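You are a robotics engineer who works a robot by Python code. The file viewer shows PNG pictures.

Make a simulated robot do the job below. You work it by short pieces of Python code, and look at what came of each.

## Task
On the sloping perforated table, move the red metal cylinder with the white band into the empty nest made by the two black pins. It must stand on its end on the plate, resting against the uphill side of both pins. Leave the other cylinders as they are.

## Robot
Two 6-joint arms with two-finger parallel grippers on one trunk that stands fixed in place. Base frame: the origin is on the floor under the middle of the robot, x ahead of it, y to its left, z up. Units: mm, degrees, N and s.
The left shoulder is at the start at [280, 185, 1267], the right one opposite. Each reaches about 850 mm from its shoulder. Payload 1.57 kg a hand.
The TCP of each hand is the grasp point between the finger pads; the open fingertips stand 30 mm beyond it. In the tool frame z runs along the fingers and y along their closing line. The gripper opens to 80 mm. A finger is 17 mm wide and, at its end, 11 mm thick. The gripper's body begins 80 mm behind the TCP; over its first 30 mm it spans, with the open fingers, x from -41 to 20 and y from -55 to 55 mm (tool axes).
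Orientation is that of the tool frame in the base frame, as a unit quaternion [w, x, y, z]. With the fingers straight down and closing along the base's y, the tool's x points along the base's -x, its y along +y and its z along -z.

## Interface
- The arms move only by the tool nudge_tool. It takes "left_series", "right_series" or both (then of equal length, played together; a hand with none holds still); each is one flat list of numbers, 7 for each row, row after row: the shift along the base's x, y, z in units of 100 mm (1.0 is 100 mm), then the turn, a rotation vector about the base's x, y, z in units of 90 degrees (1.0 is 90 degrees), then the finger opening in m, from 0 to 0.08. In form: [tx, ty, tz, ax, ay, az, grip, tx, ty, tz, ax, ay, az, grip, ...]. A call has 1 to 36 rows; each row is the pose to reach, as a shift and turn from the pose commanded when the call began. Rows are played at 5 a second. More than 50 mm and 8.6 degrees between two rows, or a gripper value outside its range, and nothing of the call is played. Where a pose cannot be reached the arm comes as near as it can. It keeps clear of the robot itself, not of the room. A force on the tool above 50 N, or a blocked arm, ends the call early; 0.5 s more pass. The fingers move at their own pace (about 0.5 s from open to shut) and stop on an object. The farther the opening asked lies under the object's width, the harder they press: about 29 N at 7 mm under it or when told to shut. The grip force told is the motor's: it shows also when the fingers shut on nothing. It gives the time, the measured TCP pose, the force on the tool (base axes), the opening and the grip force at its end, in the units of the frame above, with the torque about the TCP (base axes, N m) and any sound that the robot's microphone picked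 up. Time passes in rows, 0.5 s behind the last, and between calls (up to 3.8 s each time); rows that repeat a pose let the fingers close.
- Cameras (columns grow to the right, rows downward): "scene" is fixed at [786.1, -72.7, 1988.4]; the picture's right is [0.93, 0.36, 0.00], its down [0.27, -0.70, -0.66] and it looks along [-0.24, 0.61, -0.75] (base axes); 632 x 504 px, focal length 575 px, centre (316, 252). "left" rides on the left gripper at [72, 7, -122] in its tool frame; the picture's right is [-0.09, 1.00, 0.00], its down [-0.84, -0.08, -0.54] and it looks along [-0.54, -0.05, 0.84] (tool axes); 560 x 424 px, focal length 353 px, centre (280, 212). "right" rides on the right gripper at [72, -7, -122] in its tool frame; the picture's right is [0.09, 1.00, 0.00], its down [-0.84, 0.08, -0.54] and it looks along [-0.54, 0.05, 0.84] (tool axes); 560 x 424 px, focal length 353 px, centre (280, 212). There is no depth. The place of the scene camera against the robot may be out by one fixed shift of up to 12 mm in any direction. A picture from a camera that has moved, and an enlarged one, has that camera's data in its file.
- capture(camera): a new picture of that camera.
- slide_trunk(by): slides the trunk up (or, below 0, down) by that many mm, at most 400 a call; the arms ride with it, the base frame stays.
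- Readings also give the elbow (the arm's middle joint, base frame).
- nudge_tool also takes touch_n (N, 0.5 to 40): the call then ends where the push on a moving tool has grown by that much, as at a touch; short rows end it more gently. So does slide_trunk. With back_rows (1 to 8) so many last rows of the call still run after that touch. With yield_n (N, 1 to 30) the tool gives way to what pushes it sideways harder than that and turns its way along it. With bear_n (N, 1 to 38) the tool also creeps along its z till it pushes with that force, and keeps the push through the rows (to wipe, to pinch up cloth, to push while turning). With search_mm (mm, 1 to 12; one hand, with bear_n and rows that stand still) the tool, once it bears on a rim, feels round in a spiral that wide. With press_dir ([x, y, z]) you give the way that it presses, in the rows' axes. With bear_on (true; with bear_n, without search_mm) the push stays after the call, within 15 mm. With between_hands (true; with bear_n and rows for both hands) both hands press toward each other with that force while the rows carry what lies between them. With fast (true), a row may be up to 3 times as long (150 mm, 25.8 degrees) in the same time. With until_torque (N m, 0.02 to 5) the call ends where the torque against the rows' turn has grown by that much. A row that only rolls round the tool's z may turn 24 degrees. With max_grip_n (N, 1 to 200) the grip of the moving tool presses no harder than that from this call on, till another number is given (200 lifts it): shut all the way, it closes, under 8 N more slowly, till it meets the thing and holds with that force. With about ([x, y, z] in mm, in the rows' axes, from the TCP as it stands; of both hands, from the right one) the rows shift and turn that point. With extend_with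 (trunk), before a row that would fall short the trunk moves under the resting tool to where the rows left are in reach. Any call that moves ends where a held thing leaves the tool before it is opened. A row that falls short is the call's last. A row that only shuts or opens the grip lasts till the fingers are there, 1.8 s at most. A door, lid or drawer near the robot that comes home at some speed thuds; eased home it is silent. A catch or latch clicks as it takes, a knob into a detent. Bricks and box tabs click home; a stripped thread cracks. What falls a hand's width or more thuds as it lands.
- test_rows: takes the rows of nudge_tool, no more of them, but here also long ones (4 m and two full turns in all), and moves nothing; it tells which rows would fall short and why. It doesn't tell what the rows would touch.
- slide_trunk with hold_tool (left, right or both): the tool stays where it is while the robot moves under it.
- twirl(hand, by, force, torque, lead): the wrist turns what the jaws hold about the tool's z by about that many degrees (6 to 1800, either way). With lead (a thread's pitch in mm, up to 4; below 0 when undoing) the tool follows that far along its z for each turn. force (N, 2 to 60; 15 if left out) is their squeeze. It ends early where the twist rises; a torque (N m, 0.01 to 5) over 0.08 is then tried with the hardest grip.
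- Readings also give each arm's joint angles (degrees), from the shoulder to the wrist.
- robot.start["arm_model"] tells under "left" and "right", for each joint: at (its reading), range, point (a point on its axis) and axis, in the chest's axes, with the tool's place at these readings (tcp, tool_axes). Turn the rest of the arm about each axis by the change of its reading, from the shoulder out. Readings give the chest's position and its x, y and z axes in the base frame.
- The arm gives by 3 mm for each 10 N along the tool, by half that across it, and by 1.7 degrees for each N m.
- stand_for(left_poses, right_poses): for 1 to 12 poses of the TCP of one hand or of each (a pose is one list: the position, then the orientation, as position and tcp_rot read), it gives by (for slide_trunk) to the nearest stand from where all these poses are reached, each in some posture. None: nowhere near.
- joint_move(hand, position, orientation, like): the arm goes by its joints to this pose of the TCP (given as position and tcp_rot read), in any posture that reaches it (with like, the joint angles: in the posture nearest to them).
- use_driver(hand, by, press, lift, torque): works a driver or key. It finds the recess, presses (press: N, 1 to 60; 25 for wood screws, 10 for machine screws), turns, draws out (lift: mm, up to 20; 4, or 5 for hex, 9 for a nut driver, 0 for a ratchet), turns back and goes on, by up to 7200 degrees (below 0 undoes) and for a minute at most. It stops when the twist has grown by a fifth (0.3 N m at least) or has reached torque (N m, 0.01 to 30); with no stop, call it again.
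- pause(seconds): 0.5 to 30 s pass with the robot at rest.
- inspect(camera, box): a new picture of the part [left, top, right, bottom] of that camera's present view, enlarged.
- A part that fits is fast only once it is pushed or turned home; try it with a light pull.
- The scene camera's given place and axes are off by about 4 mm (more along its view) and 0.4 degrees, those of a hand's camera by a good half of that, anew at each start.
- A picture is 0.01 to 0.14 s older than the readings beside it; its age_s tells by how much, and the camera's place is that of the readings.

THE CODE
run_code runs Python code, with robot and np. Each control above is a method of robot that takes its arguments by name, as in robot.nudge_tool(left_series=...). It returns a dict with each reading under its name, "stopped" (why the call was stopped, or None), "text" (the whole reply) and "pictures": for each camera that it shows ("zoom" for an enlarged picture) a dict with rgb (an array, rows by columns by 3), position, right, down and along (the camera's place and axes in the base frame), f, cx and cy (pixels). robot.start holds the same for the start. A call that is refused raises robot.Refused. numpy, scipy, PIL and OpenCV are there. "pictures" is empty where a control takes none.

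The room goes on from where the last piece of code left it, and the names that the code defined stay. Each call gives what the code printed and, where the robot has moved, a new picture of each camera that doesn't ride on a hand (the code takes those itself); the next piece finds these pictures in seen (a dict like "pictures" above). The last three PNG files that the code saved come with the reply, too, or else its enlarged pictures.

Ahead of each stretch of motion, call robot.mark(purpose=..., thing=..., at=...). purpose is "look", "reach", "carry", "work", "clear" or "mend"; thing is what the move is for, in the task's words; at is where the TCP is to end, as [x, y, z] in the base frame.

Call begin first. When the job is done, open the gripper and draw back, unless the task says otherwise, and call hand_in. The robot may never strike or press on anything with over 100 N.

Request:
begin()

```text
The code runs in /workdir/runs/start0.
time: 0.0
left_position: [402.6, 419.4, 1527.7]
left_tcp_rot: [0.001, 0.0, 1.0, 0.001]
left_force: [-0.5, 0.2, 0.3]
left_torque: [0.01, 0.0, -0.03]
left_finger_gap: 79.9
left_grip_force: 0.2
left_joint angles: [62.3, -3.5, 0.0, 68.2, 0.0, 115.2, -62.3]
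left_elbow: [284.1, 200.7, 1598.4]
right_position: [512.0, 49.4, 1447.9]
right_tcp_rot: [0.001, 0.0, 1.0, -0.001]
right_force: [-0.5, 0.1, 0.0]
right_torque: [0.0, 0.0, 0.02]
right_finger_gap: 80.2
right_grip_force: 0.0
right_joint angles: [-45.3, 1.8, 0.0, 79.7, 0.0, 98.5, 45.3]
right_elbow: [311.2, -152.1, 1595.8]
trunk travel left (down, up): [-862.0, 128.0]
chest position: [279.3, 0.5, 1265.8]
chest axes: [[1.0, 0.0004, -0.0001], [-0.0004, 1.0, 0.0], [0.0001, 0.0, 1.0]]
at 0 s; pictures: scene
```

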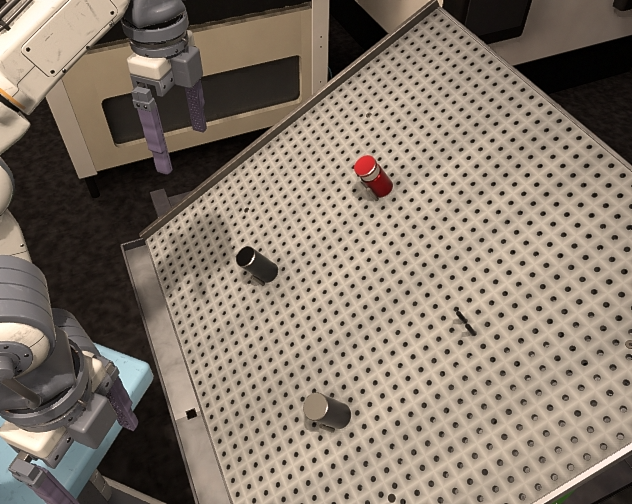

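```python
from PIL import Image
print(robot.start.keys())
for k,v in robot.start.items():
    if k not in('pictures','text'): print(k,v)
S=robot.start['pictures']['scene']
print({k:v for k,v in S.items() if k!='rgb'})
def save(p,n,s=1):
    im=Image.fromarray(p['rgb'].astype(np.uint8))
    if s!=1: im=im.resize((int(im.width*s),int(im.height*s)),Image.LANCZOS)
    im.save(n)
save(S,'scene.png',2)
L=robot.capture(camera='left')['pictures']['left']; save(L,'l.png')
R=robot.capture(camera='right')['pictures']['right']; save(R,'r.png')
print({k:v for k,v in L.items() if k!='rgb'})
print({k:v for k,v in R.items() if k!='rgb'})
```

```text
dict_keys(['stopped', 'text', 'time', 'left_position', 'left_tcp_rot', 'left_force', 'left_torque', 'left_finger_gap', 'left_grip_force', 'left_joint angles', 'left_elbow', 'right_position', 'right_tcp_rot', 'right_force', 'right_torque', 'right_finger_gap', 'right_grip_force', 'right_joint angles', 'right_elbow', 'trunk travel left (down, up)', 'chest position', 'chest axes', 'pictures', 'arm_model'])
stopped None
time 0.0
left_position [402.6, 419.4, 1527.7]
left_tcp_rot [0.001, 0.0, 1.0, 0.001]
left_force [-0.5, 0.2, 0.3]
left_torque [0.01, 0.0, -0.03]
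left_finger_gap 79.9
left_grip_force 0.2
left_joint angles [62.3, -3.5, 0.0, 68.2, 0.0, 115.2, -62.3]
left_elbow [284.1, 200.7, 1598.4]
right_position [512.0, 49.4, 1447.9]
right_tcp_rot [0.001, 0.0, 1.0, -0.001]
right_force [-0.5, 0.1, 0.0]
right_torque [0.0, 0.0, 0.02]
right_finger_gap 80.2
right_grip_force 0.0
right_joint angles [-45.3, 1.8, 0.0, 79.7, 0.0, 98.5, 45.3]
right_elbow [311.2, -152.1, 1595.8]
trunk travel left (down, up) [-862.0, 128.0]
chest position [279.3, 0.5, 1265.8]
chest axes [[1.0, 0.0004, -0.0001], [-0.0004, 1.0, 0.0], [0.0001, 0.0, 1.0]]
arm_model {'left': {'at': [62.32, -3.46, 0.0, 68.16, 0.01, 115.16, -62.28], 'range': [[-112.0, 112.0], [-18.0, 155.0], [0.0, 0.0], [2.0, 147.0], [-164.0, 164.0], [-115.0, 115.0], [-172.0, 172.0]], 'point': [[-0.1, 184.9, -99.9], [-0.1, 184.9, 0.1], [-2.8, 179.7, 98.5], [7.2, 198.8, 330.3], [39.3, 260.0, 402.2], [122.5, 418.6, 486.9], [122.6, 418.8, 416.9]], 'axis': [[-0.0001, 0.0, 1.0], [-0.8855, 0.4646, 0.0], [0.0, 0.0, 0.0], [-0.8855, 0.4646, 0.0], [-0.42, -0.8006, -0.4274], [-0.8855, 0.4646, -0.0002], [-0.0013, -0.0021, 1.0]], 'slides': [False, False, False, False, False, False, False], 'tcp': [122.8, 419.1, 261.9], 'tool_axes': [[-1.0, -0.0006, -0.0013], [-0.0006, 1.0, 0.0021], [0.0013, 0.0021, -1.0]]}, 'right': {'at': [-45.3, 1.81, 0.0, 79.71, 0.0, 98.47, 45.29], 'range': [[-112.0, 112.0], [-18.0, 155.0], [0.0, 0.0], [2.0, 147.0], [-164.0, 164.0], [-115.0, 115.0], [-172.0, 172.0]], 'point': [[-0.1, -185.1, -99.9], [-0.1, -185.1, 0.1], [2.1, -182.8, 98.6], [32.2, -152.5, 327.4], [93.4, -90.6, 376.3], [231.2, 48.7, 405.5], [231.2, 48.7, 335.5]], 'axis': [[0.0001, 0.0, -1.0], [-0.7108, 0.7034, 0.0], [0.0, 0.0, 0.0], [-0.7108, 0.7034, 0.0], [0.6957, 0.703, 0.1474], [-0.7108, 0.7034, -0.0001], [0.0001, 0.0, -1.0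]], 'slides': [False, False, False, False, False, False, False], 'tcp': [231.2, 48.7, 180.5], 'tool_axes': [[-1.0, -0.0002, -0.0001], [-0.0002, 1.0, 0.0], [0.0001, 0.0, -1.0]]}}
{'position': array([ 786.1,  -72.7, 1988.4]), 'right': array([0.9314, 0.364 , 0.    ]), 'down': array([ 0.2736, -0.7001, -0.6596]), 'along': array([-0.2401,  0.6143, -0.7516]), 'f': 575.2, 'cx': 316.0, 'cy': 252.0, 'age_s': 0.067}
{'position': array([ 331.1,  426.7, 1650.7]), 'right': array([0.0918, 0.9957, 0.0018]), 'down': array([ 0.8365, -0.0782,  0.5423]), 'along': array([ 0.5401, -0.0484, -0.8401]), 'f': 353.3, 'cx': 280.0, 'cy': 212.0, 'age_s': 0.041}
{'position': array([ 440.9,   42.1, 1569.6]), 'right': array([-9.280e-02,  9.957e-01,  5.000e-04]), 'down': array([0.8381, 0.0779, 0.5401]), 'along': array([ 0.5376,  0.0506, -0.8416]), 'f': 353.3, 'cx': 280.0, 'cy': 212.0, 'age_s': 0.035}
at 0 s; pictures: scene.png, l.png, r.png
```

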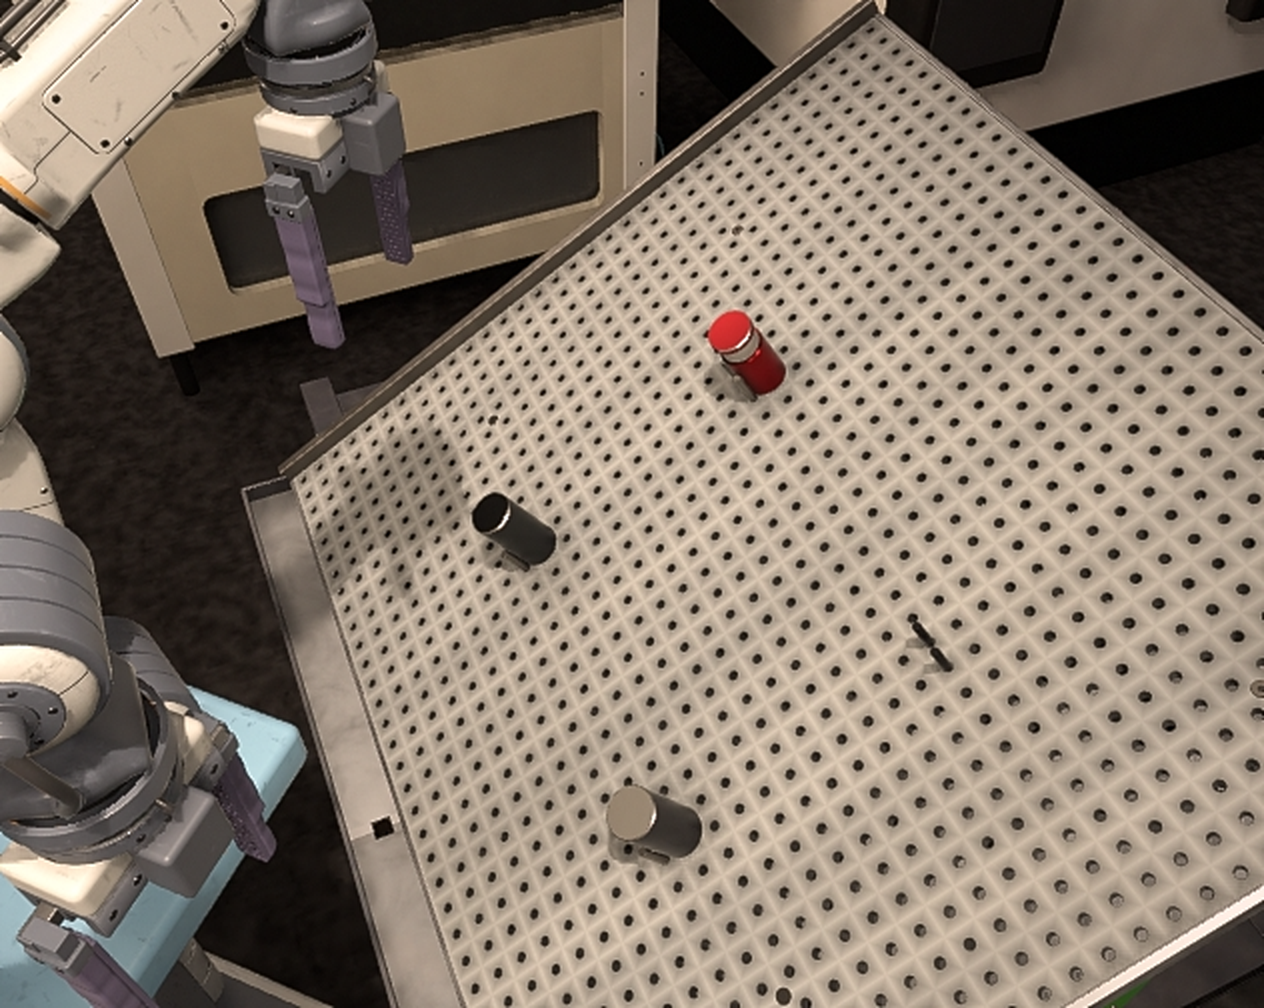

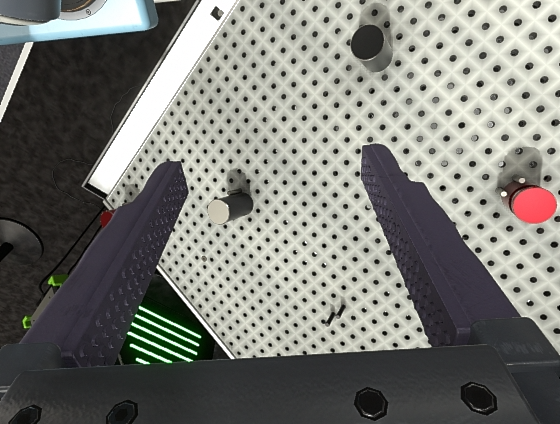

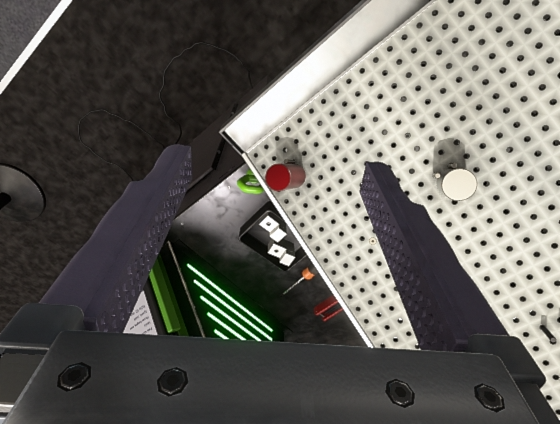

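```python
def insp(cam,box):
    r=robot.inspect(camera=cam,box=box)
    return r['pictures']['zoom']
z1=insp('scene',[330,135,420,215]); save(z1,'z1.png')
z2=insp('scene',[425,285,505,355]); save(z2,'z2.png')
z3=insp('right',[240,125,330,205]); save(z3,'z3.png')
print({k:v for k,v in z1.items() if k!='rgb'}, z1['rgb'].shape)
```

```text
{'position': array([ 786.1,  -72.7, 1988.4]), 'right': array([0.9314, 0.364 , 0.    ]), 'down': array([ 0.2736, -0.7001, -0.6596]), 'along': array([-0.2401,  0.6143, -0.7516]), 'f': 3623.6, 'cx': -55.7, 'cy': 737.1, 'age_s': 0.067} (504, 632, 3)
at 0 s; pictures: z1.png, z2.png, z3.png
```

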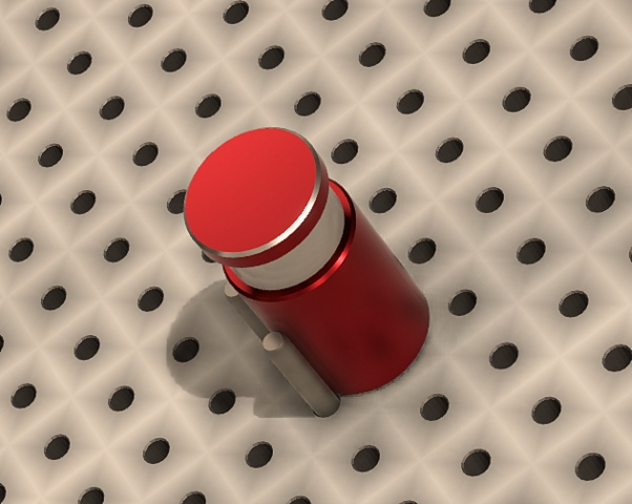

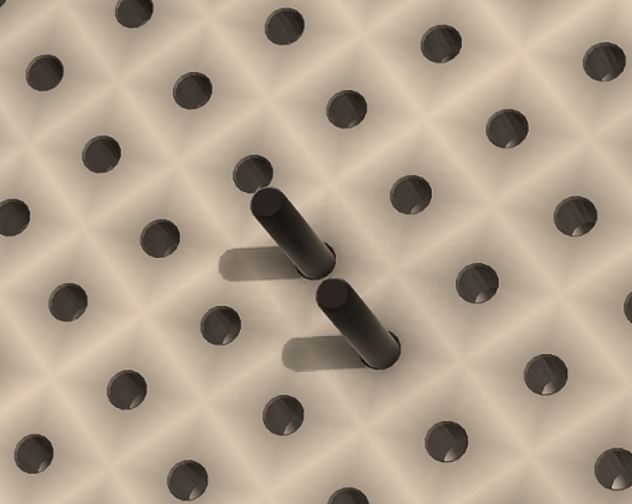

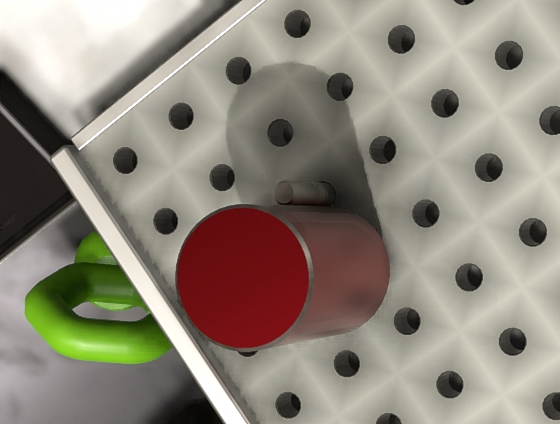

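```python
z4=insp('left',[470,140,560,240]); save(z4,'z4.png')
z5=insp('left',[295,280,375,345]); save(z5,'z5.png')
z6=insp('right',[490,295,560,360]); save(z6,'z6.png')
```

```text
at 0 s; pictures: z4.png, z5.png, z6.png
```

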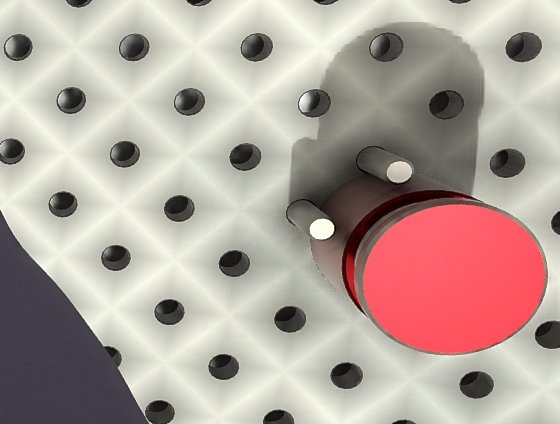

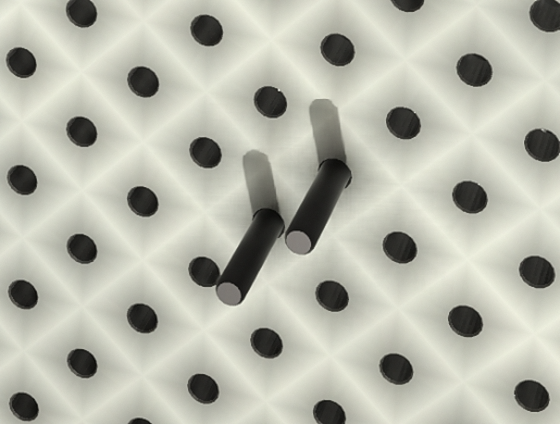

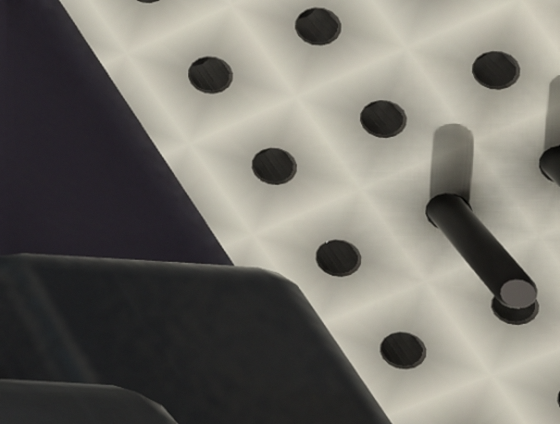

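```python
import cv2
from scipy import ndimage as ndi
from scipy.optimize import least_squares
from scipy.spatial.transform import Rotation as Rot
def ray(p,u,v):
    d=np.array(p['along'])+np.array(p['right'])*(u-p['cx'])/p['f']+np.array(p['down'])*(v-p['cy'])/p['f']
    return np.array(p['position'],float),d/np.linalg.norm(d)
def proj(p,X):
    d=np.asarray(X,float)-p['position']
    z=d@p['along']
    return np.stack([p['cx']+p['f']*(d@p['right'])/z,p['cy']+p['f']*(d@p['down'])/z],-1)
def tri(*rs):
    A=np.zeros((3,3));b=np.zeros(3)
    for o,d in rs:
        M=np.eye(3)-np.outer(d,d);A+=M;b+=M@o
    X=np.linalg.solve(A,b)
    return X,[round(np.linalg.norm(np.cross(X-o,d)),1) for o,d in rs]
print('redtop',tri(ray(z1,253,191),ray(z4,455,277)))
print('pinA top',tri(ray(z2,268,202),ray(z5,298,242)))
print('pinA base',tri(ray(z2,315,260),ray(z5,334,174)))
print('pinB top',tri(ray(z2,333,294),ray(z5,229,293),ray(z6,517,293)))
print('pinB base',tri(ray(z2,380,350),ray(z5,267,223),ray(z6,448,211)))
print('pinB top LR',tri(ray(z5,229,293),ray(z6,517,293)))
print('pinB base LR',tri(ray(z5,267,223),ray(z6,448,211)))
print('grey top',tri(ray(S,315.5,406),ray(L,218,211),ray(R,459,184)))
def holes(p,sig=1.6,thr=0.18):
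    g=p['rgb'].astype(float).mean(2)
    bg=ndi.median_filter(g,15)
    d=(bg-ndi.gaussian_filter(g,0.8))/np.maximum(bg,30)
    m=(d>0.25)&(bg>70)
    lab,n=ndi.label(m)
    out=[]
    for i,s in enumerate(ndi.find_objects(lab)):
        mm=lab[s]==i+1
        a=mm.sum()
        h,w=mm.shape
        if a<4 or a>90 or max(h,w)>1.8*min(h,w)+1: continue
        wt=d[s]*mm
        yy,xx=np.mgrid[s]
        out.append(((xx*wt).sum()/wt.sum()+.5,(yy*wt).sum()/wt.sum()+.5))
    return np.array(out)
HS,HL,HR=holes(S),holes(L),holes(R)
def draw(p,pts,n,s=2,pts2=None):
    im=cv2.resize(p['rgb'].astype(np.uint8),None,fx=s,fy=s,interpolation=cv2.INTER_CUBIC)
    for u,v in pts: cv2.circle(im,(int(round(u*s-.5)),int(round(v*s-.5))),1,(0,255,0),-1)
    if pts2 is not None:
        for u,v in pts2: cv2.circle(im,(int(round(u*s-.5)),int(round(v*s-.5))),1,(0,120,255),-1)
    Image.fromarray(im).save(n)
draw(S,HS,'a.png');draw(L,HL,'b.png');draw(R,HR,'c.png')
```

```text
redtop (array([ 574.58585792,  705.82886537, 1305.81678477]), [np.float64(4.9), np.float64(4.9)])
pinA top (array([ 801.64262078,  482.92909603, 1257.40273094]), [np.float64(4.3), np.float64(4.3)])
pinA base (array([ 815.45899881,  497.13577908, 1223.69285573]), [np.float64(4.2), np.float64(4.2)])
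pinB top (array([ 821.09090622,  464.73992674, 1253.2527088 ]), [np.float64(6.3), np.float64(2.6), np.float64(4.0)])
pinB base (array([ 835.15526139,  478.85883753, 1219.22840282]), [np.float64(6.5), np.float64(2.7), np.float64(4.1)])
pinB top LR (array([ 822.00333284,  462.39789173, 1250.60386784]), [np.float64(0.7), np.float64(0.7)])
pinB base LR (array([ 836.02152847,  476.44596729, 1216.48314039]), [np.float64(0.7), np.float64(0.7)])
grey top (array([ 636.14647219,  299.62505863, 1162.52455517]), [np.float64(6.7), np.float64(3.3), np.float64(4.2)])
at 0 s; pictures: a.png, b.png, c.png
```

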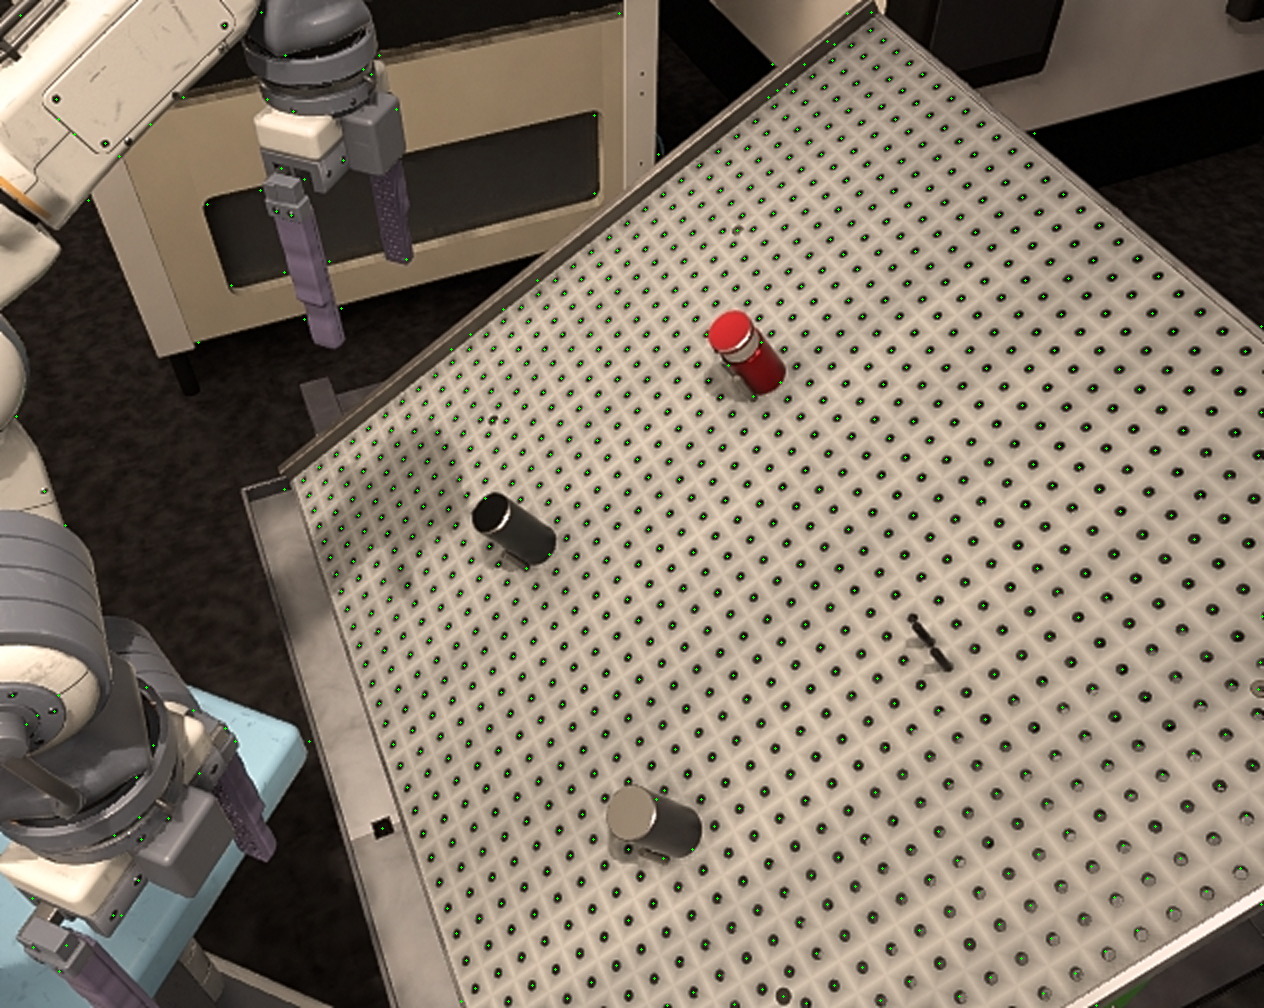

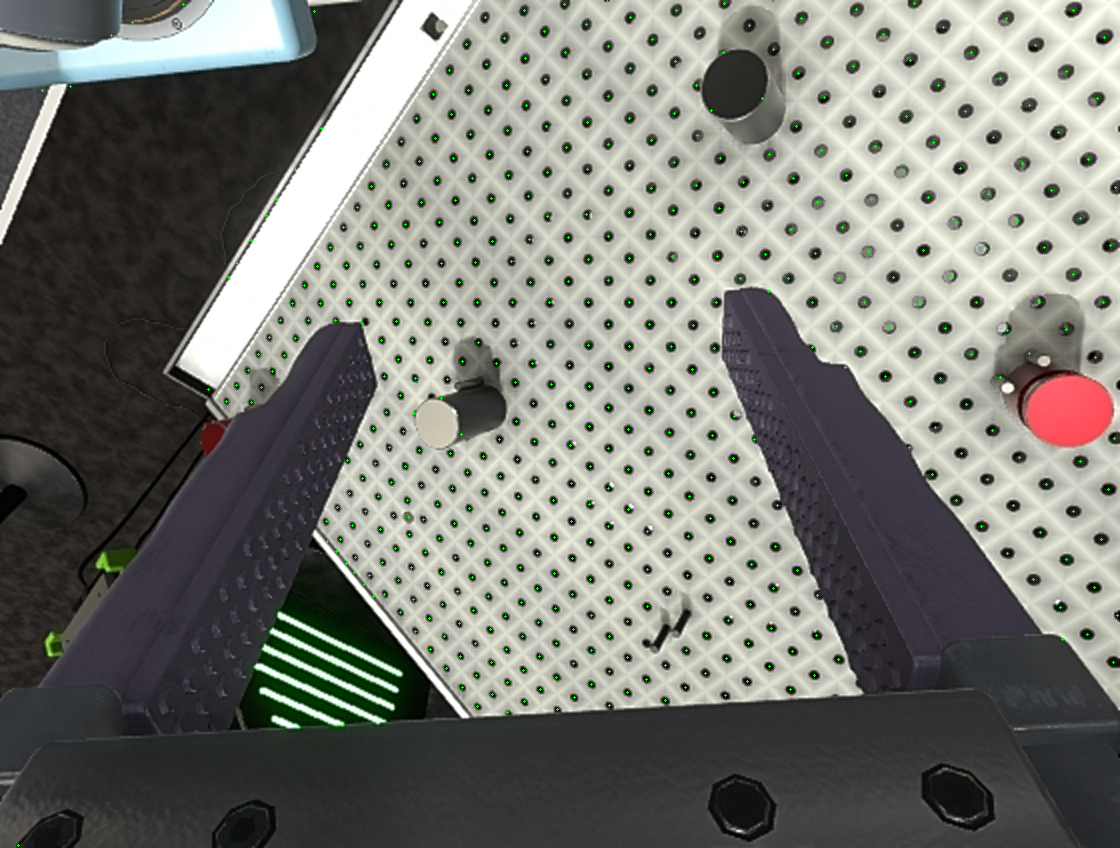

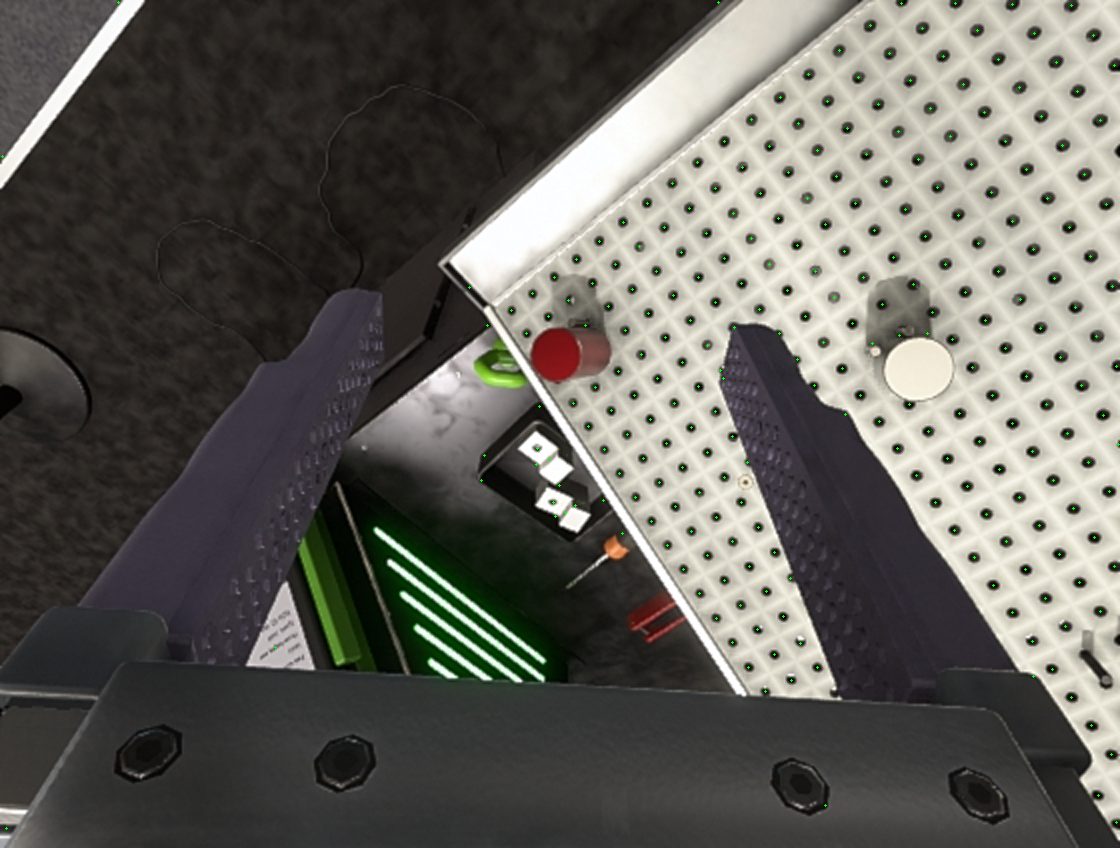

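```python
def z2full(z,p,uv):
    uv=np.array(uv,float)
    return np.stack([(uv[...,0]-z['cx'])/z['f']*p['f']+p['cx'],(uv[...,1]-z['cy'])/z['f']*p['f']+p['cy']],-1)
def ap(H,x):
    y=np.c_[x,np.ones(len(x))]@H.T; return y[:,:2]/y[:,2:]
def grow(pts,ij,uv):
    H,_=cv2.findHomography(np.array(ij,float),np.array(uv,float),0)
    for rad in [2.5,4,6,8,11,15,20,30,40]:
        g=ap(np.linalg.inv(H),pts); r=np.round(g)
        ok=(np.abs(g-r).max(1)<0.15)&(np.linalg.norm(r,axis=1)<rad)
        H,inl=cv2.findHomography(r[ok],pts[ok],cv2.RANSAC,0.9)
    inl=inl.ravel()>0
    return H,r[ok][inl],pts[ok][inl]
GS=grow(HS,[(0,0),(0,1),(0,2),(1,0),(1,1),(-1,0),(-1,1),(0,-1)],z2full(z2,S,[(380,350),(315,260),(252,173),(477,283),(411,194),(283,414),(221,325),(446,441)]))
GL=grow(HL,[(0,0),(0,1),(0,2),(0,-1),(1,0),(1,1),(-1,0),(-1,1)],z2full(z5,L,[(267,223),(334,174),(403,122),(204,271),(332,296),(400,247),(205,152),(270,101)]))
GR=grow(HR,[(0,0),(0,-1),(1,0),(-1,0),(-1,1),(-1,-1),(1,-1)],z2full(z6,R,[(448,211),(338,258),(514,306),(383,118),(495,70),(274,166),(403,350)]))
def camR(p):
    M=np.array([p['right'],p['down'],p['along']]).T
    U,_,Vt=np.linalg.svd(M); return U@Vt
def pnp(p,ij,uv,pitch=1.0):
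    K=np.array([[p['f'],0,p['cx']],[0,p['f'],p['cy']],[0,0,1]])
    obj=np.c_[ij*pitch,np.zeros(len(ij))]
    ok,rv,tv=cv2.solvePnP(obj,uv.astype(float),K,None,flags=cv2.SOLVEPNP_ITERATIVE)
    pr,_=cv2.projectPoints(obj,rv,tv,K,None)
    return cv2.Rodrigues(rv)[0],tv.ravel(),np.sqrt(((pr[:,0]-uv)**2).sum(1).mean())
np.set_printoptions(precision=4,suppress=True)
res={}
for nm,p,G in(('S',S,GS),('L',L,GL),('R',R,GR)):
    Rc,t,e=pnp(p,G[1],G[2])
    Rw=camR(p)@Rc; tw=camR(p)@t
    res[nm]=(Rc,t,Rw,tw)
    print(nm,len(G[1]),e,G[1].min(0),G[1].max(0));print(Rw.T, 'slope',np.degrees(np.arccos(Rw[2,2])))
    for pitch in(25,25.4,26,27): print(pitch,p['position']+tw*pitch)
```

```text
S 984 0.15059351114445202 [-19.  -9.] [14. 25.]
[[ 0.6136  0.6057  0.5066]
 [-0.7063  0.7078  0.0092]
 [-0.353  -0.3635  0.8621]] slope 30.443957508646072
25 [ 834.5609  475.3558 1235.3988]
25.4 [ 835.3363  484.1247 1223.3508]
26 [ 836.4993  497.2781 1205.2787]
27 [ 838.4378  519.2003 1175.1587]
L 479 0.1686630379733371 [-32.  -9.] [ 8. 20.]
[[ 0.6106  0.6088  0.5065]
 [-0.706   0.7082 -0.0002]
 [-0.3588 -0.3575  0.8623]] slope 30.42900788969578
25 [ 826.0187  475.8376 1226.3574]
25.4 [ 833.9374  476.6238 1219.5679]
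26 [ 845.8155  477.8031 1209.3837]
27 [ 865.6122  479.7686 1192.41  ]
R 232 0.1805769956659728 [-19. -12.] [5. 9.]
[[ 0.61    0.6103  0.5054]
 [-0.7062  0.708  -0.0026]
 [-0.3594 -0.3553  0.8629]] slope 30.359347498537762
25 [ 831.8426  472.1696 1219.6326]
25.4 [ 838.0977  479.0507 1214.0331]
26 [ 847.4803  489.3723 1205.6339]
27 [ 863.118   506.5751 1191.6352]
at 0 s; pictures: none, as the robot has not moved
```

```python
P=25.4
def platecam(z,Rc,t,pitch=P):
    q=dict(z); q['position']=-Rc.T@t*pitch; q['right'],q['down'],q['along']=Rc[0],Rc[1],Rc[2]; return q
pS=lambda z:platecam(z,*res['S'][:2]); pL=lambda z:platecam(z,*res['L'][:2]); pR=lambda z:platecam(z,*res['R'][:2])
def onz(p,u,v,h=0):
    o,d=ray(p,u,v); return o+d*(h-o[2])/d[2]
print('redtop',tri(ray(pS(z1),253,191),ray(pL(z4),455,277)))
print('pinA top',tri(ray(pS(z2),268,202),ray(pL(z5),298,242)))
print('pinB top',tri(ray(pS(z2),333,294),ray(pL(z5),229,293),ray(pR(z6),517,293)))
print('own pin top',tri(ray(pS(z1),273,341),ray(pL(z4),322,229)))
print('own pin2 top',tri(ray(pS(z1),233,288),ray(pL(z4),399,172)))
print('own pin base',onz(pS(z1),326,405)/P,onz(pL(z4),302,213)/P,onz(pL(z4),372,160)/P)
save(z1,'z1.png',2); save(z4,'z4.png',2)
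```

```text
redtop (array([ 20.5928, 343.9229,  83.3126]), [np.float64(0.1), np.float64(0.1)])
pinA top (array([-0.2394, 25.2928, 39.712 ]), [np.float64(0.2), np.float64(0.2)])
pinB top (array([-0.3039, -0.037 , 39.6725]), [np.float64(0.0), np.float64(0.1), np.float64(0.1)])
own pin top (array([ -0.9943, 330.2032,  40.0547]), [np.float64(0.1), np.float64(0.1)])
own pin2 top (array([ -1.2605, 355.6234,  40.4169]), [np.float64(0.1), np.float64(0.1)])
own pin base [-0.011  13.0025  0.    ] [-0.0025 13.0001  0.    ] [-0.0089 13.9963  0.    ]
at 0 s; pictures: z1.png, z4.png
```

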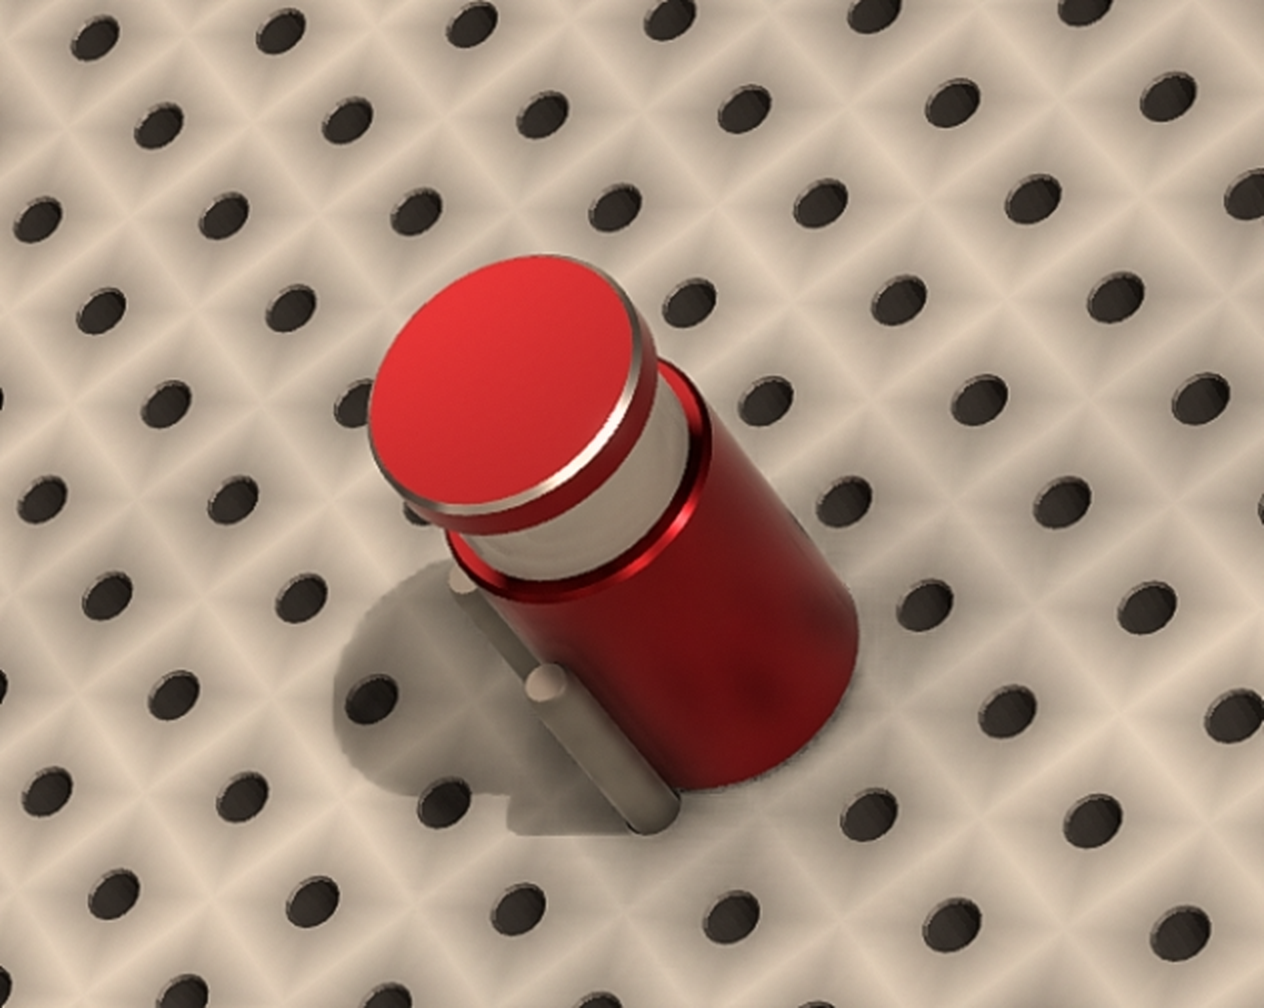

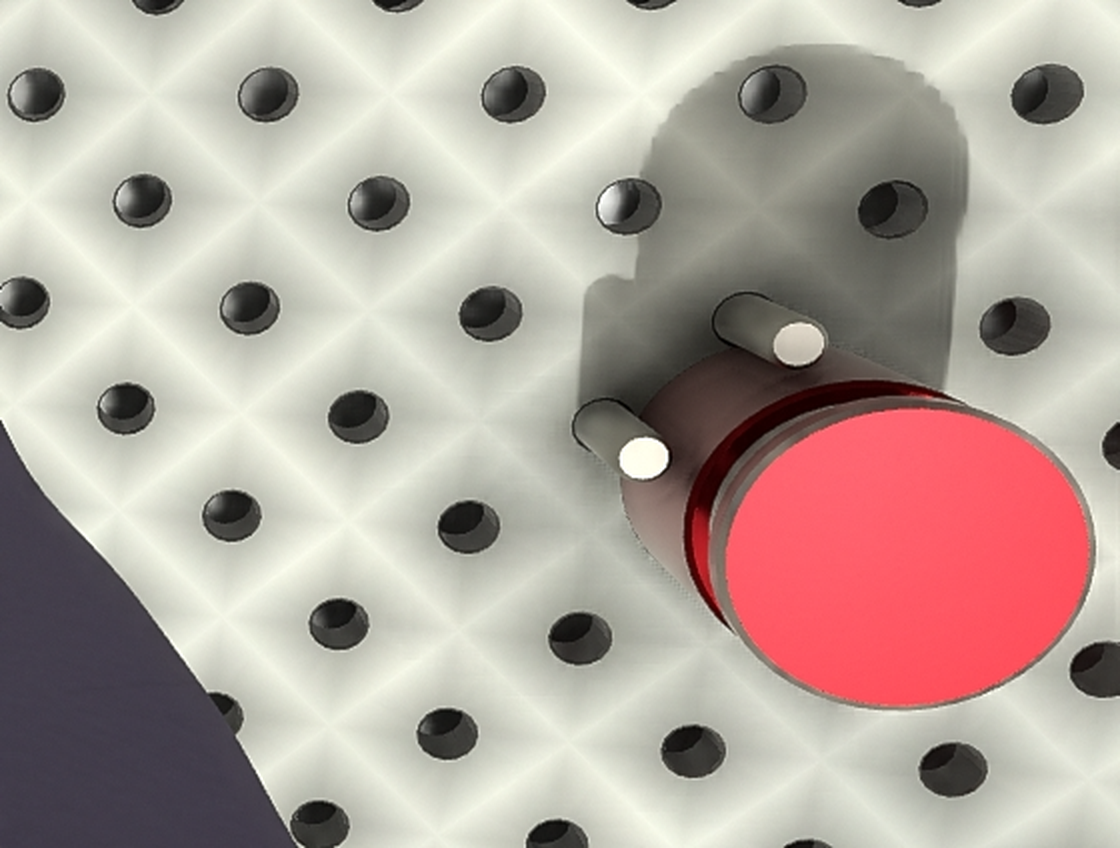

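```python
def topface(z,thr=None):
    a=z['rgb'].astype(int)
    m=(a[...,0]>150)&(a[...,0]-a[...,1]>100)
    m=ndi.binary_opening(m,iterations=3)
    lab,n=ndi.label(m); k=np.argmax(ndi.sum(m,lab,range(1,n+1)))+1
    m=ndi.binary_fill_holes(lab==k)
    c=max(cv2.findContours(m.astype(np.uint8),cv2.RETR_EXTERNAL,cv2.CHAIN_APPROX_NONE)[0],key=len)[:,0]+.5
    return c
c1,c4=topface(z1),topface(z4)
def f(x):
    o=[]
    for p,c in((pS(z1),c1),(pL(z4),c4)):
        X=np.array([onz(p,u,v,x[2]) for u,v in c[::4]])
        o+=list(np.hypot(X[:,0]-x[0],X[:,1]-x[1])-x[3])
    return o
r=least_squares(f,[20,343,83,20],loss='soft_l1',f_scale=.3);print(r.x,np.std(r.fun))
cx_,cy_,H_,rt_=r.x
def circ(c,rad,h):
    a=np.linspace(0,2*np.pi,90); return np.c_[c[0]+rad*np.cos(a),c[1]+rad*np.sin(a),np.full(90,h)]
def overlay(z,p,curves,n,s=2):
    im=cv2.resize(z['rgb'].astype(np.uint8),None,fx=s,fy=s,interpolation=cv2.INTER_CUBIC)
    for C in curves:
        for u,v in proj(p,C): cv2.circle(im,(int(u*s),int(v*s)),1,(0,255,0),-1)
    Image.fromarray(im).save(n)
for uv in [(857,640),(830,710),(780,765),(700,788)]:
    X=onz(pS(z1),uv[0]/2,uv[1]/2,1); print(X,np.hypot(X[0]-22,X[1]-342.9))
cur=[circ((cx_,cy_),22,H_-1.2),circ((cx_,cy_),22,H_-7),circ((cx_+.5,cy_),22,H_-25),circ((cx_+1.5,cy_),22,1)]
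overlay(z1,pS(z1),cur,'a.png');overlay(z4,pL(z4),cur,'b.png')
for u,v in[(251,202),(286,202)]: print(onz(pS(z2),u,v,39))
```

```text
[ 20.0298 342.9172  85.6637  20.3787] 0.17308200026721077
[ 39.5846 332.0459   1.    ] 20.664693649933184
[ 30.0676 324.4198   1.    ] 20.16441074439013
[ 19.1925 321.7262   1.    ] 21.359104946421695
[  7.5225 327.3509   1.    ] 21.245571425300724
[-3.0316 27.8844 39.    ]
[ 3.0077 23.3148 39.    ]
at 0 s; pictures: a.png, b.png
```

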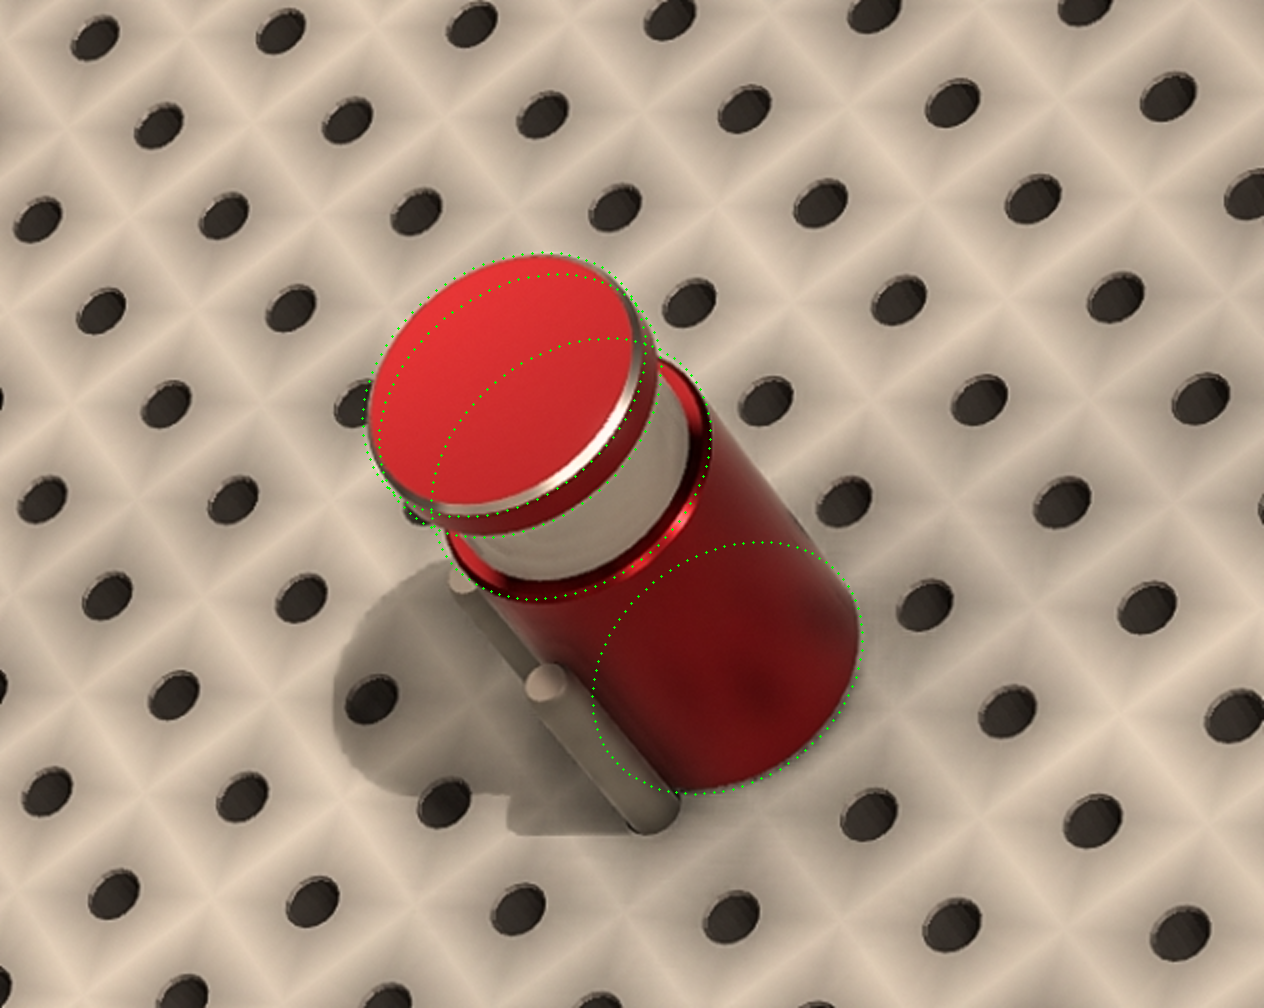

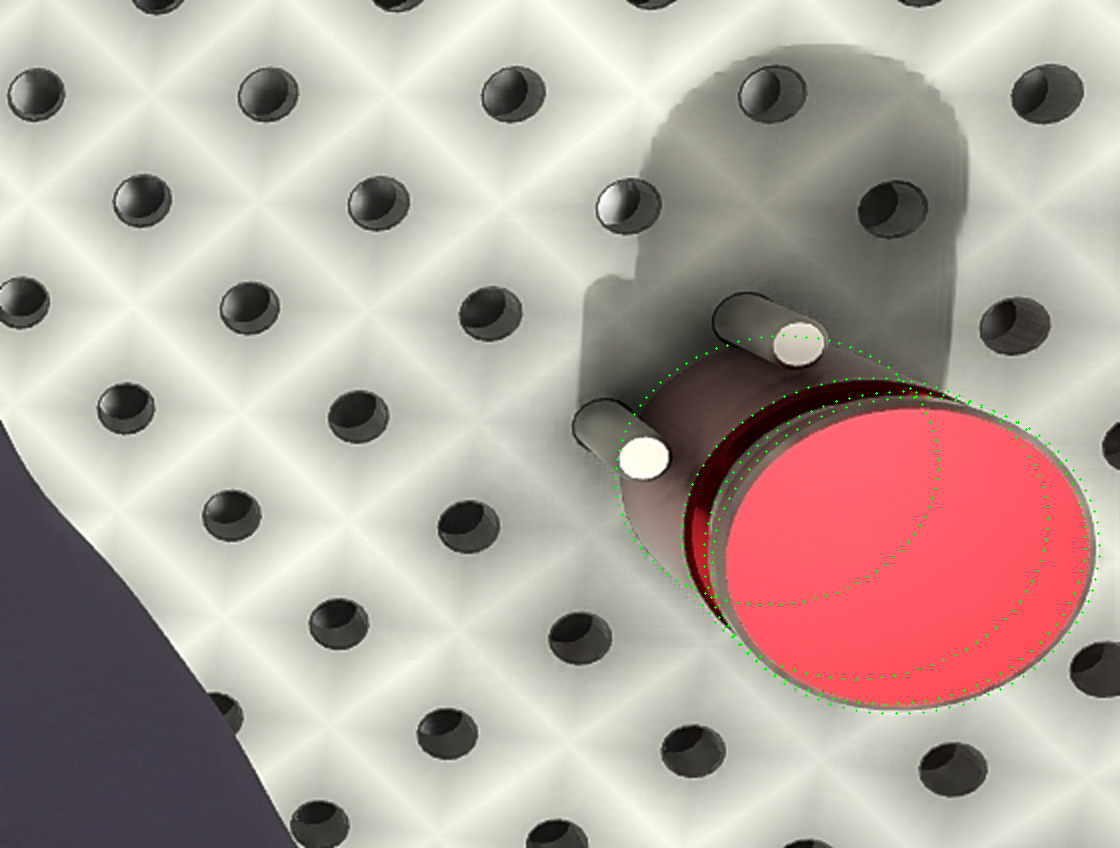

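```python
Rp=Rot.from_matrix([res[k][2] for k in 'SLLR']).mean().as_matrix()
Op=L['position']+res['L'][3]*P
def W(x): return Op+Rp@np.array(x,float)
def toolR(Rp): return Rot.from_matrix(np.c_[-Rp[:,0],Rp[:,1],-Rp[:,2]])
def q2R(q): return Rot.from_quat([q[1],q[2],q[3],q[0]])
def R2q(r): q=r.as_quat(); return [q[3],q[0],q[1],q[2]]
cmd_p=np.array(robot.start['left_position']); cmd_R=q2R(robot.start['left_tcp_rot'])
def rows(poses):
    o=[]
    for p,r,g in poses:
        o+=list((np.array(p)-cmd_p)/100)+list((r*cmd_R.inv()).as_rotvec(degrees=True)/90)+[g]
    return [float(v) for v in o]
def bez(ps,t):
    ps=[np.array(p,float) for p in ps]
    while len(ps)>1: ps=[a*(1-t)+b*t for a,b in zip(ps,ps[1:])]
    return ps[0]
def ss(t): t=np.clip(t,0,1); return t*t*(3-2*t)
def curve(ps,n):
    T=np.linspace(0,1,400); C=np.array([bez(ps,t) for t in T])
    s=np.r_[0,np.cumsum(np.linalg.norm(np.diff(C,axis=0),axis=1))]
    return [np.array([np.interp(ss((i+1)/n)*s[-1],s,C[:,k]) for k in range(3)]) for i in range(n)]
def slerp(a,b,t): return Rot.from_rotvec((b*a.inv()).as_rotvec()*t)*a
Rt=toolR(Rp)
pre=W([21,342.9,140]); print(pre,R2q(Rt))
n=15
pts=curve([cmd_p,W([21,342.9,230]),pre],n)
app=[(p,slerp(cmd_R,Rt,ss((i+1)/(n-1))),0.08) for i,p in enumerate(pts)]
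rest=[(W(x),Rt,0.08) for x in([21,342.9,50],[26,342.9,105],[28,180,110],[28,12.7,105],[22,12.7,50],[22,12.7,200])]
print(robot.test_rows(left_series=rows(app+rest))['text'])
print(robot.stand_for(left_poses=[list(map(float,list(p)+R2q(r))) for p,r,g in rest])['text'])
print('black',tri(ray(pS(S),245.5,255.5),ray(pL(L),367,42)),'grey',tri(ray(pS(S),315.5,406),ray(pL(L),218,211)))
```

```text
[ 554.5787  682.0049 1351.4722] [np.float64(0.2421183281497428), np.float64(-0.368501692178544), np.float64(0.8918520790226913), np.float64(0.10092119291024323)]
every row is in reach
by: 100.0
black (array([-258.683 ,  343.1886,   86.3474]), [np.float64(0.9), np.float64(0.9)]) grey (array([-260.1414,   13.2127,   84.1414]), [np.float64(0.9), np.float64(0.9)])
at 0 s; pictures: scene
```

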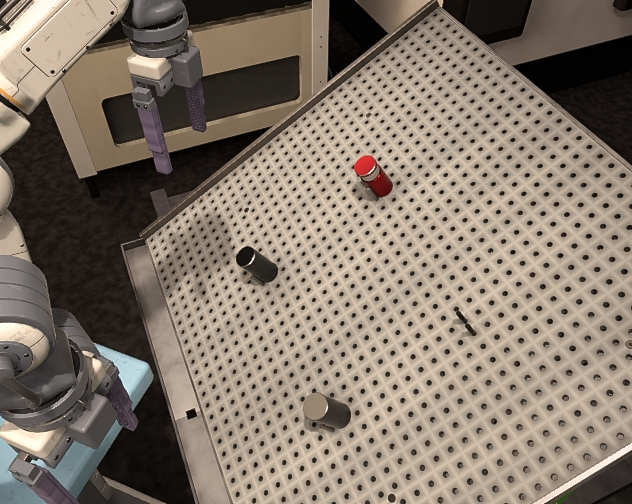

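```python
AM=robot.start['arm_model']['left']
def fk(q,chest=np.array(robot.start['chest position'])):
    Rr=np.eye(3);t=np.zeros(3);pts=[]
    for a,a0,pt,ax in zip(q,AM['at'],AM['point'],AM['axis']):
        pt=np.array(pt);pts.append(Rr@pt+t+chest)
        Rj=Rot.from_rotvec(np.array(ax)*np.radians(a-a0)).as_matrix()
        t=t+Rr@(pt-Rj@pt);Rr=Rr@Rj
    return Rr@np.array(AM['tcp'])+t+chest,Rr@np.array(AM['tool_axes']).T,pts
def ik(p,r,q0):
    def f(q):
        a,b,_=fk(q); return np.r_[a-p,200*(Rot.from_matrix(b)*r.inv()).as_rotvec(),q[2]]
    return least_squares(f,q0).x
q=np.array(AM['at'])
for p,r,g in app+rest:
    q=ik(p,r,q);print(np.round(p),np.round(q,1),np.round(fk(q)[2][3]))
```

```text
[ 405.  423. 1526.] [ 62.5  -3.1   0.   68.2   0.4 114.4 -61.7] [ 287.  201. 1596.]
[ 410.  434. 1522.] [ 63.1  -2.2  -0.   68.2   1.2 112.5 -60.2] [ 290.  206. 1596.]
[ 419.  450. 1514.] [ 64.   -0.8  -0.   68.4   2.5 109.4 -57.9] [ 293.  213. 1595.]
[ 430.  471. 1505.] [ 64.9   1.1  -0.   68.6   4.  105.3 -55. ] [ 297.  223. 1594.]
[ 442.  495. 1493.] [ 65.7   3.3  -0.   68.8   5.5 100.5 -51.5] [ 302.  235. 1592.]
[ 457.  522. 1480.] [ 66.3   5.7   0.   69.2   7.   94.9 -47.8] [ 307.  248. 1589.]
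[ 472.  549. 1465.] [ 66.7   8.3   0.   69.6   8.4  89.  -43.8] [ 312.  261. 1586.]
[ 487.  577. 1449.] [ 66.8  10.9  -0.   70.1   9.5  82.7 -39.9] [ 318.  275. 1582.]
[ 502.  604. 1432.] [ 66.7  13.7   0.   70.7  10.5  76.4 -36. ] [ 324.  288. 1577.]
[ 517.  628. 1414.] [ 66.5  16.3   0.   71.3  11.2  70.3 -32.5] [ 330.  301. 1571.]
[ 529.  648. 1397.] [ 66.1  18.7   0.   72.1  11.7  64.7 -29.4] [ 336.  313. 1566.]
[ 540.  664. 1380.] [ 65.6  20.8   0.   72.9  12.   59.8 -26.9] [ 341.  322. 1561.]
[ 548.  675. 1366.] [ 65.3  22.4   0.   73.8  12.2  56.1 -25.4] [ 345.  329. 1556.]
[ 553.  680. 1355.] [ 65.   23.5  -0.   74.2  12.3  54.  -24.8] [ 348.  334. 1553.]
[ 555.  682. 1351.] [ 64.9  23.9   0.   74.2  12.3  53.5 -24.8] [ 350.  336. 1552.]
[ 587.  714. 1274.] [ 63.1  34.   -0.   72.9  12.9  44.7 -25.1] [ 376.  376. 1518.]
[ 570.  698. 1324.] [ 64.   28.3  -0.   72.6  12.3  50.7 -24.5] [ 361.  354. 1538.]
[ 685.  582. 1329.] [44.2 23.  -0.  80.1 -0.6 46.5  1. ] [ 395.  298. 1554.]
[ 805.  465. 1324.] [ 24.1  29.8   0.   70.1 -13.3  52.1  26.4] [ 457.  265. 1533.]
[ 821.  481. 1274.] [ 25.   35.2   0.   70.7 -14.   46.   27.1] [ 477.  278. 1514.]
[ 767.  427. 1403.] [ 21.6  20.1   0.   69.9 -13.2  62.2  26.6] [ 416.  239. 1562.]
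at 0 s; pictures: none, as the robot has not moved
```

```python
def go(poses,**kw):
    global cmd_p,cmd_R
    r=robot.nudge_tool(left_series=rows(poses),**kw)
    if r['stopped'] is None: cmd_p,cmd_R=np.array(poses[-1][0]),poses[-1][1]
    else: cmd_p,cmd_R=np.array(r['left_position']),q2R(r['left_tcp_rot'])
    print(r['text']); print('cmd',cmd_p,np.array(R2q(cmd_R)))
    return r
robot.mark(purpose='reach',thing='red metal cylinder with the white band',at=[float(v) for v in W([21,342.9,50])])
r1=go(app)
L2=robot.capture(camera='left')['pictures']['left']; save(L2,'l.png',2)
```

```text
time: 3.6
left_position: [556.0, 681.1, 1353.9]
left_tcp_rot: [0.24, -0.369, 0.892, 0.102]
left_force: [-0.5, 0.2, 0.4]
left_torque: [0.01, 0.02, -0.01]
left_finger_gap: 79.9
left_grip_force: 0.1
left_joint angles: [64.8, 24.1, 0.0, 73.8, 11.9, 54.0, -24.6]
left_elbow: [350.8, 336.6, 1553.7]
right_position: [512.1, 49.5, 1447.8]
right_tcp_rot: [0.001, 0.0, 1.0, -0.001]
right_force: [-0.3, -0.3, 0.3]
right_torque: [-0.02, -0.06, 0.0]
right_finger_gap: 80.2
right_grip_force: 0.1
right_joint angles: [-45.3, 1.9, 0.0, 79.7, 0.0, 98.5, 45.3]
right_elbow: [314.3, -150.8, 1594.1]
left joints allow a turn about the tool's z of: [140.0, -190.0]
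trunk travel left (down, up): [-862.0, 128.0]
chest position: [279.3, 0.4, 1265.8]
chest axes: [[1.0, 0.0, -0.0001], [0.0, 1.0, -0.0001], [0.0001, 0.0001, 1.0]]
cmd [ 554.5787  682.0049 1351.4722] [ 0.2421 -0.3685  0.8919  0.1009]
at 4 s; pictures: scene, l.png
```

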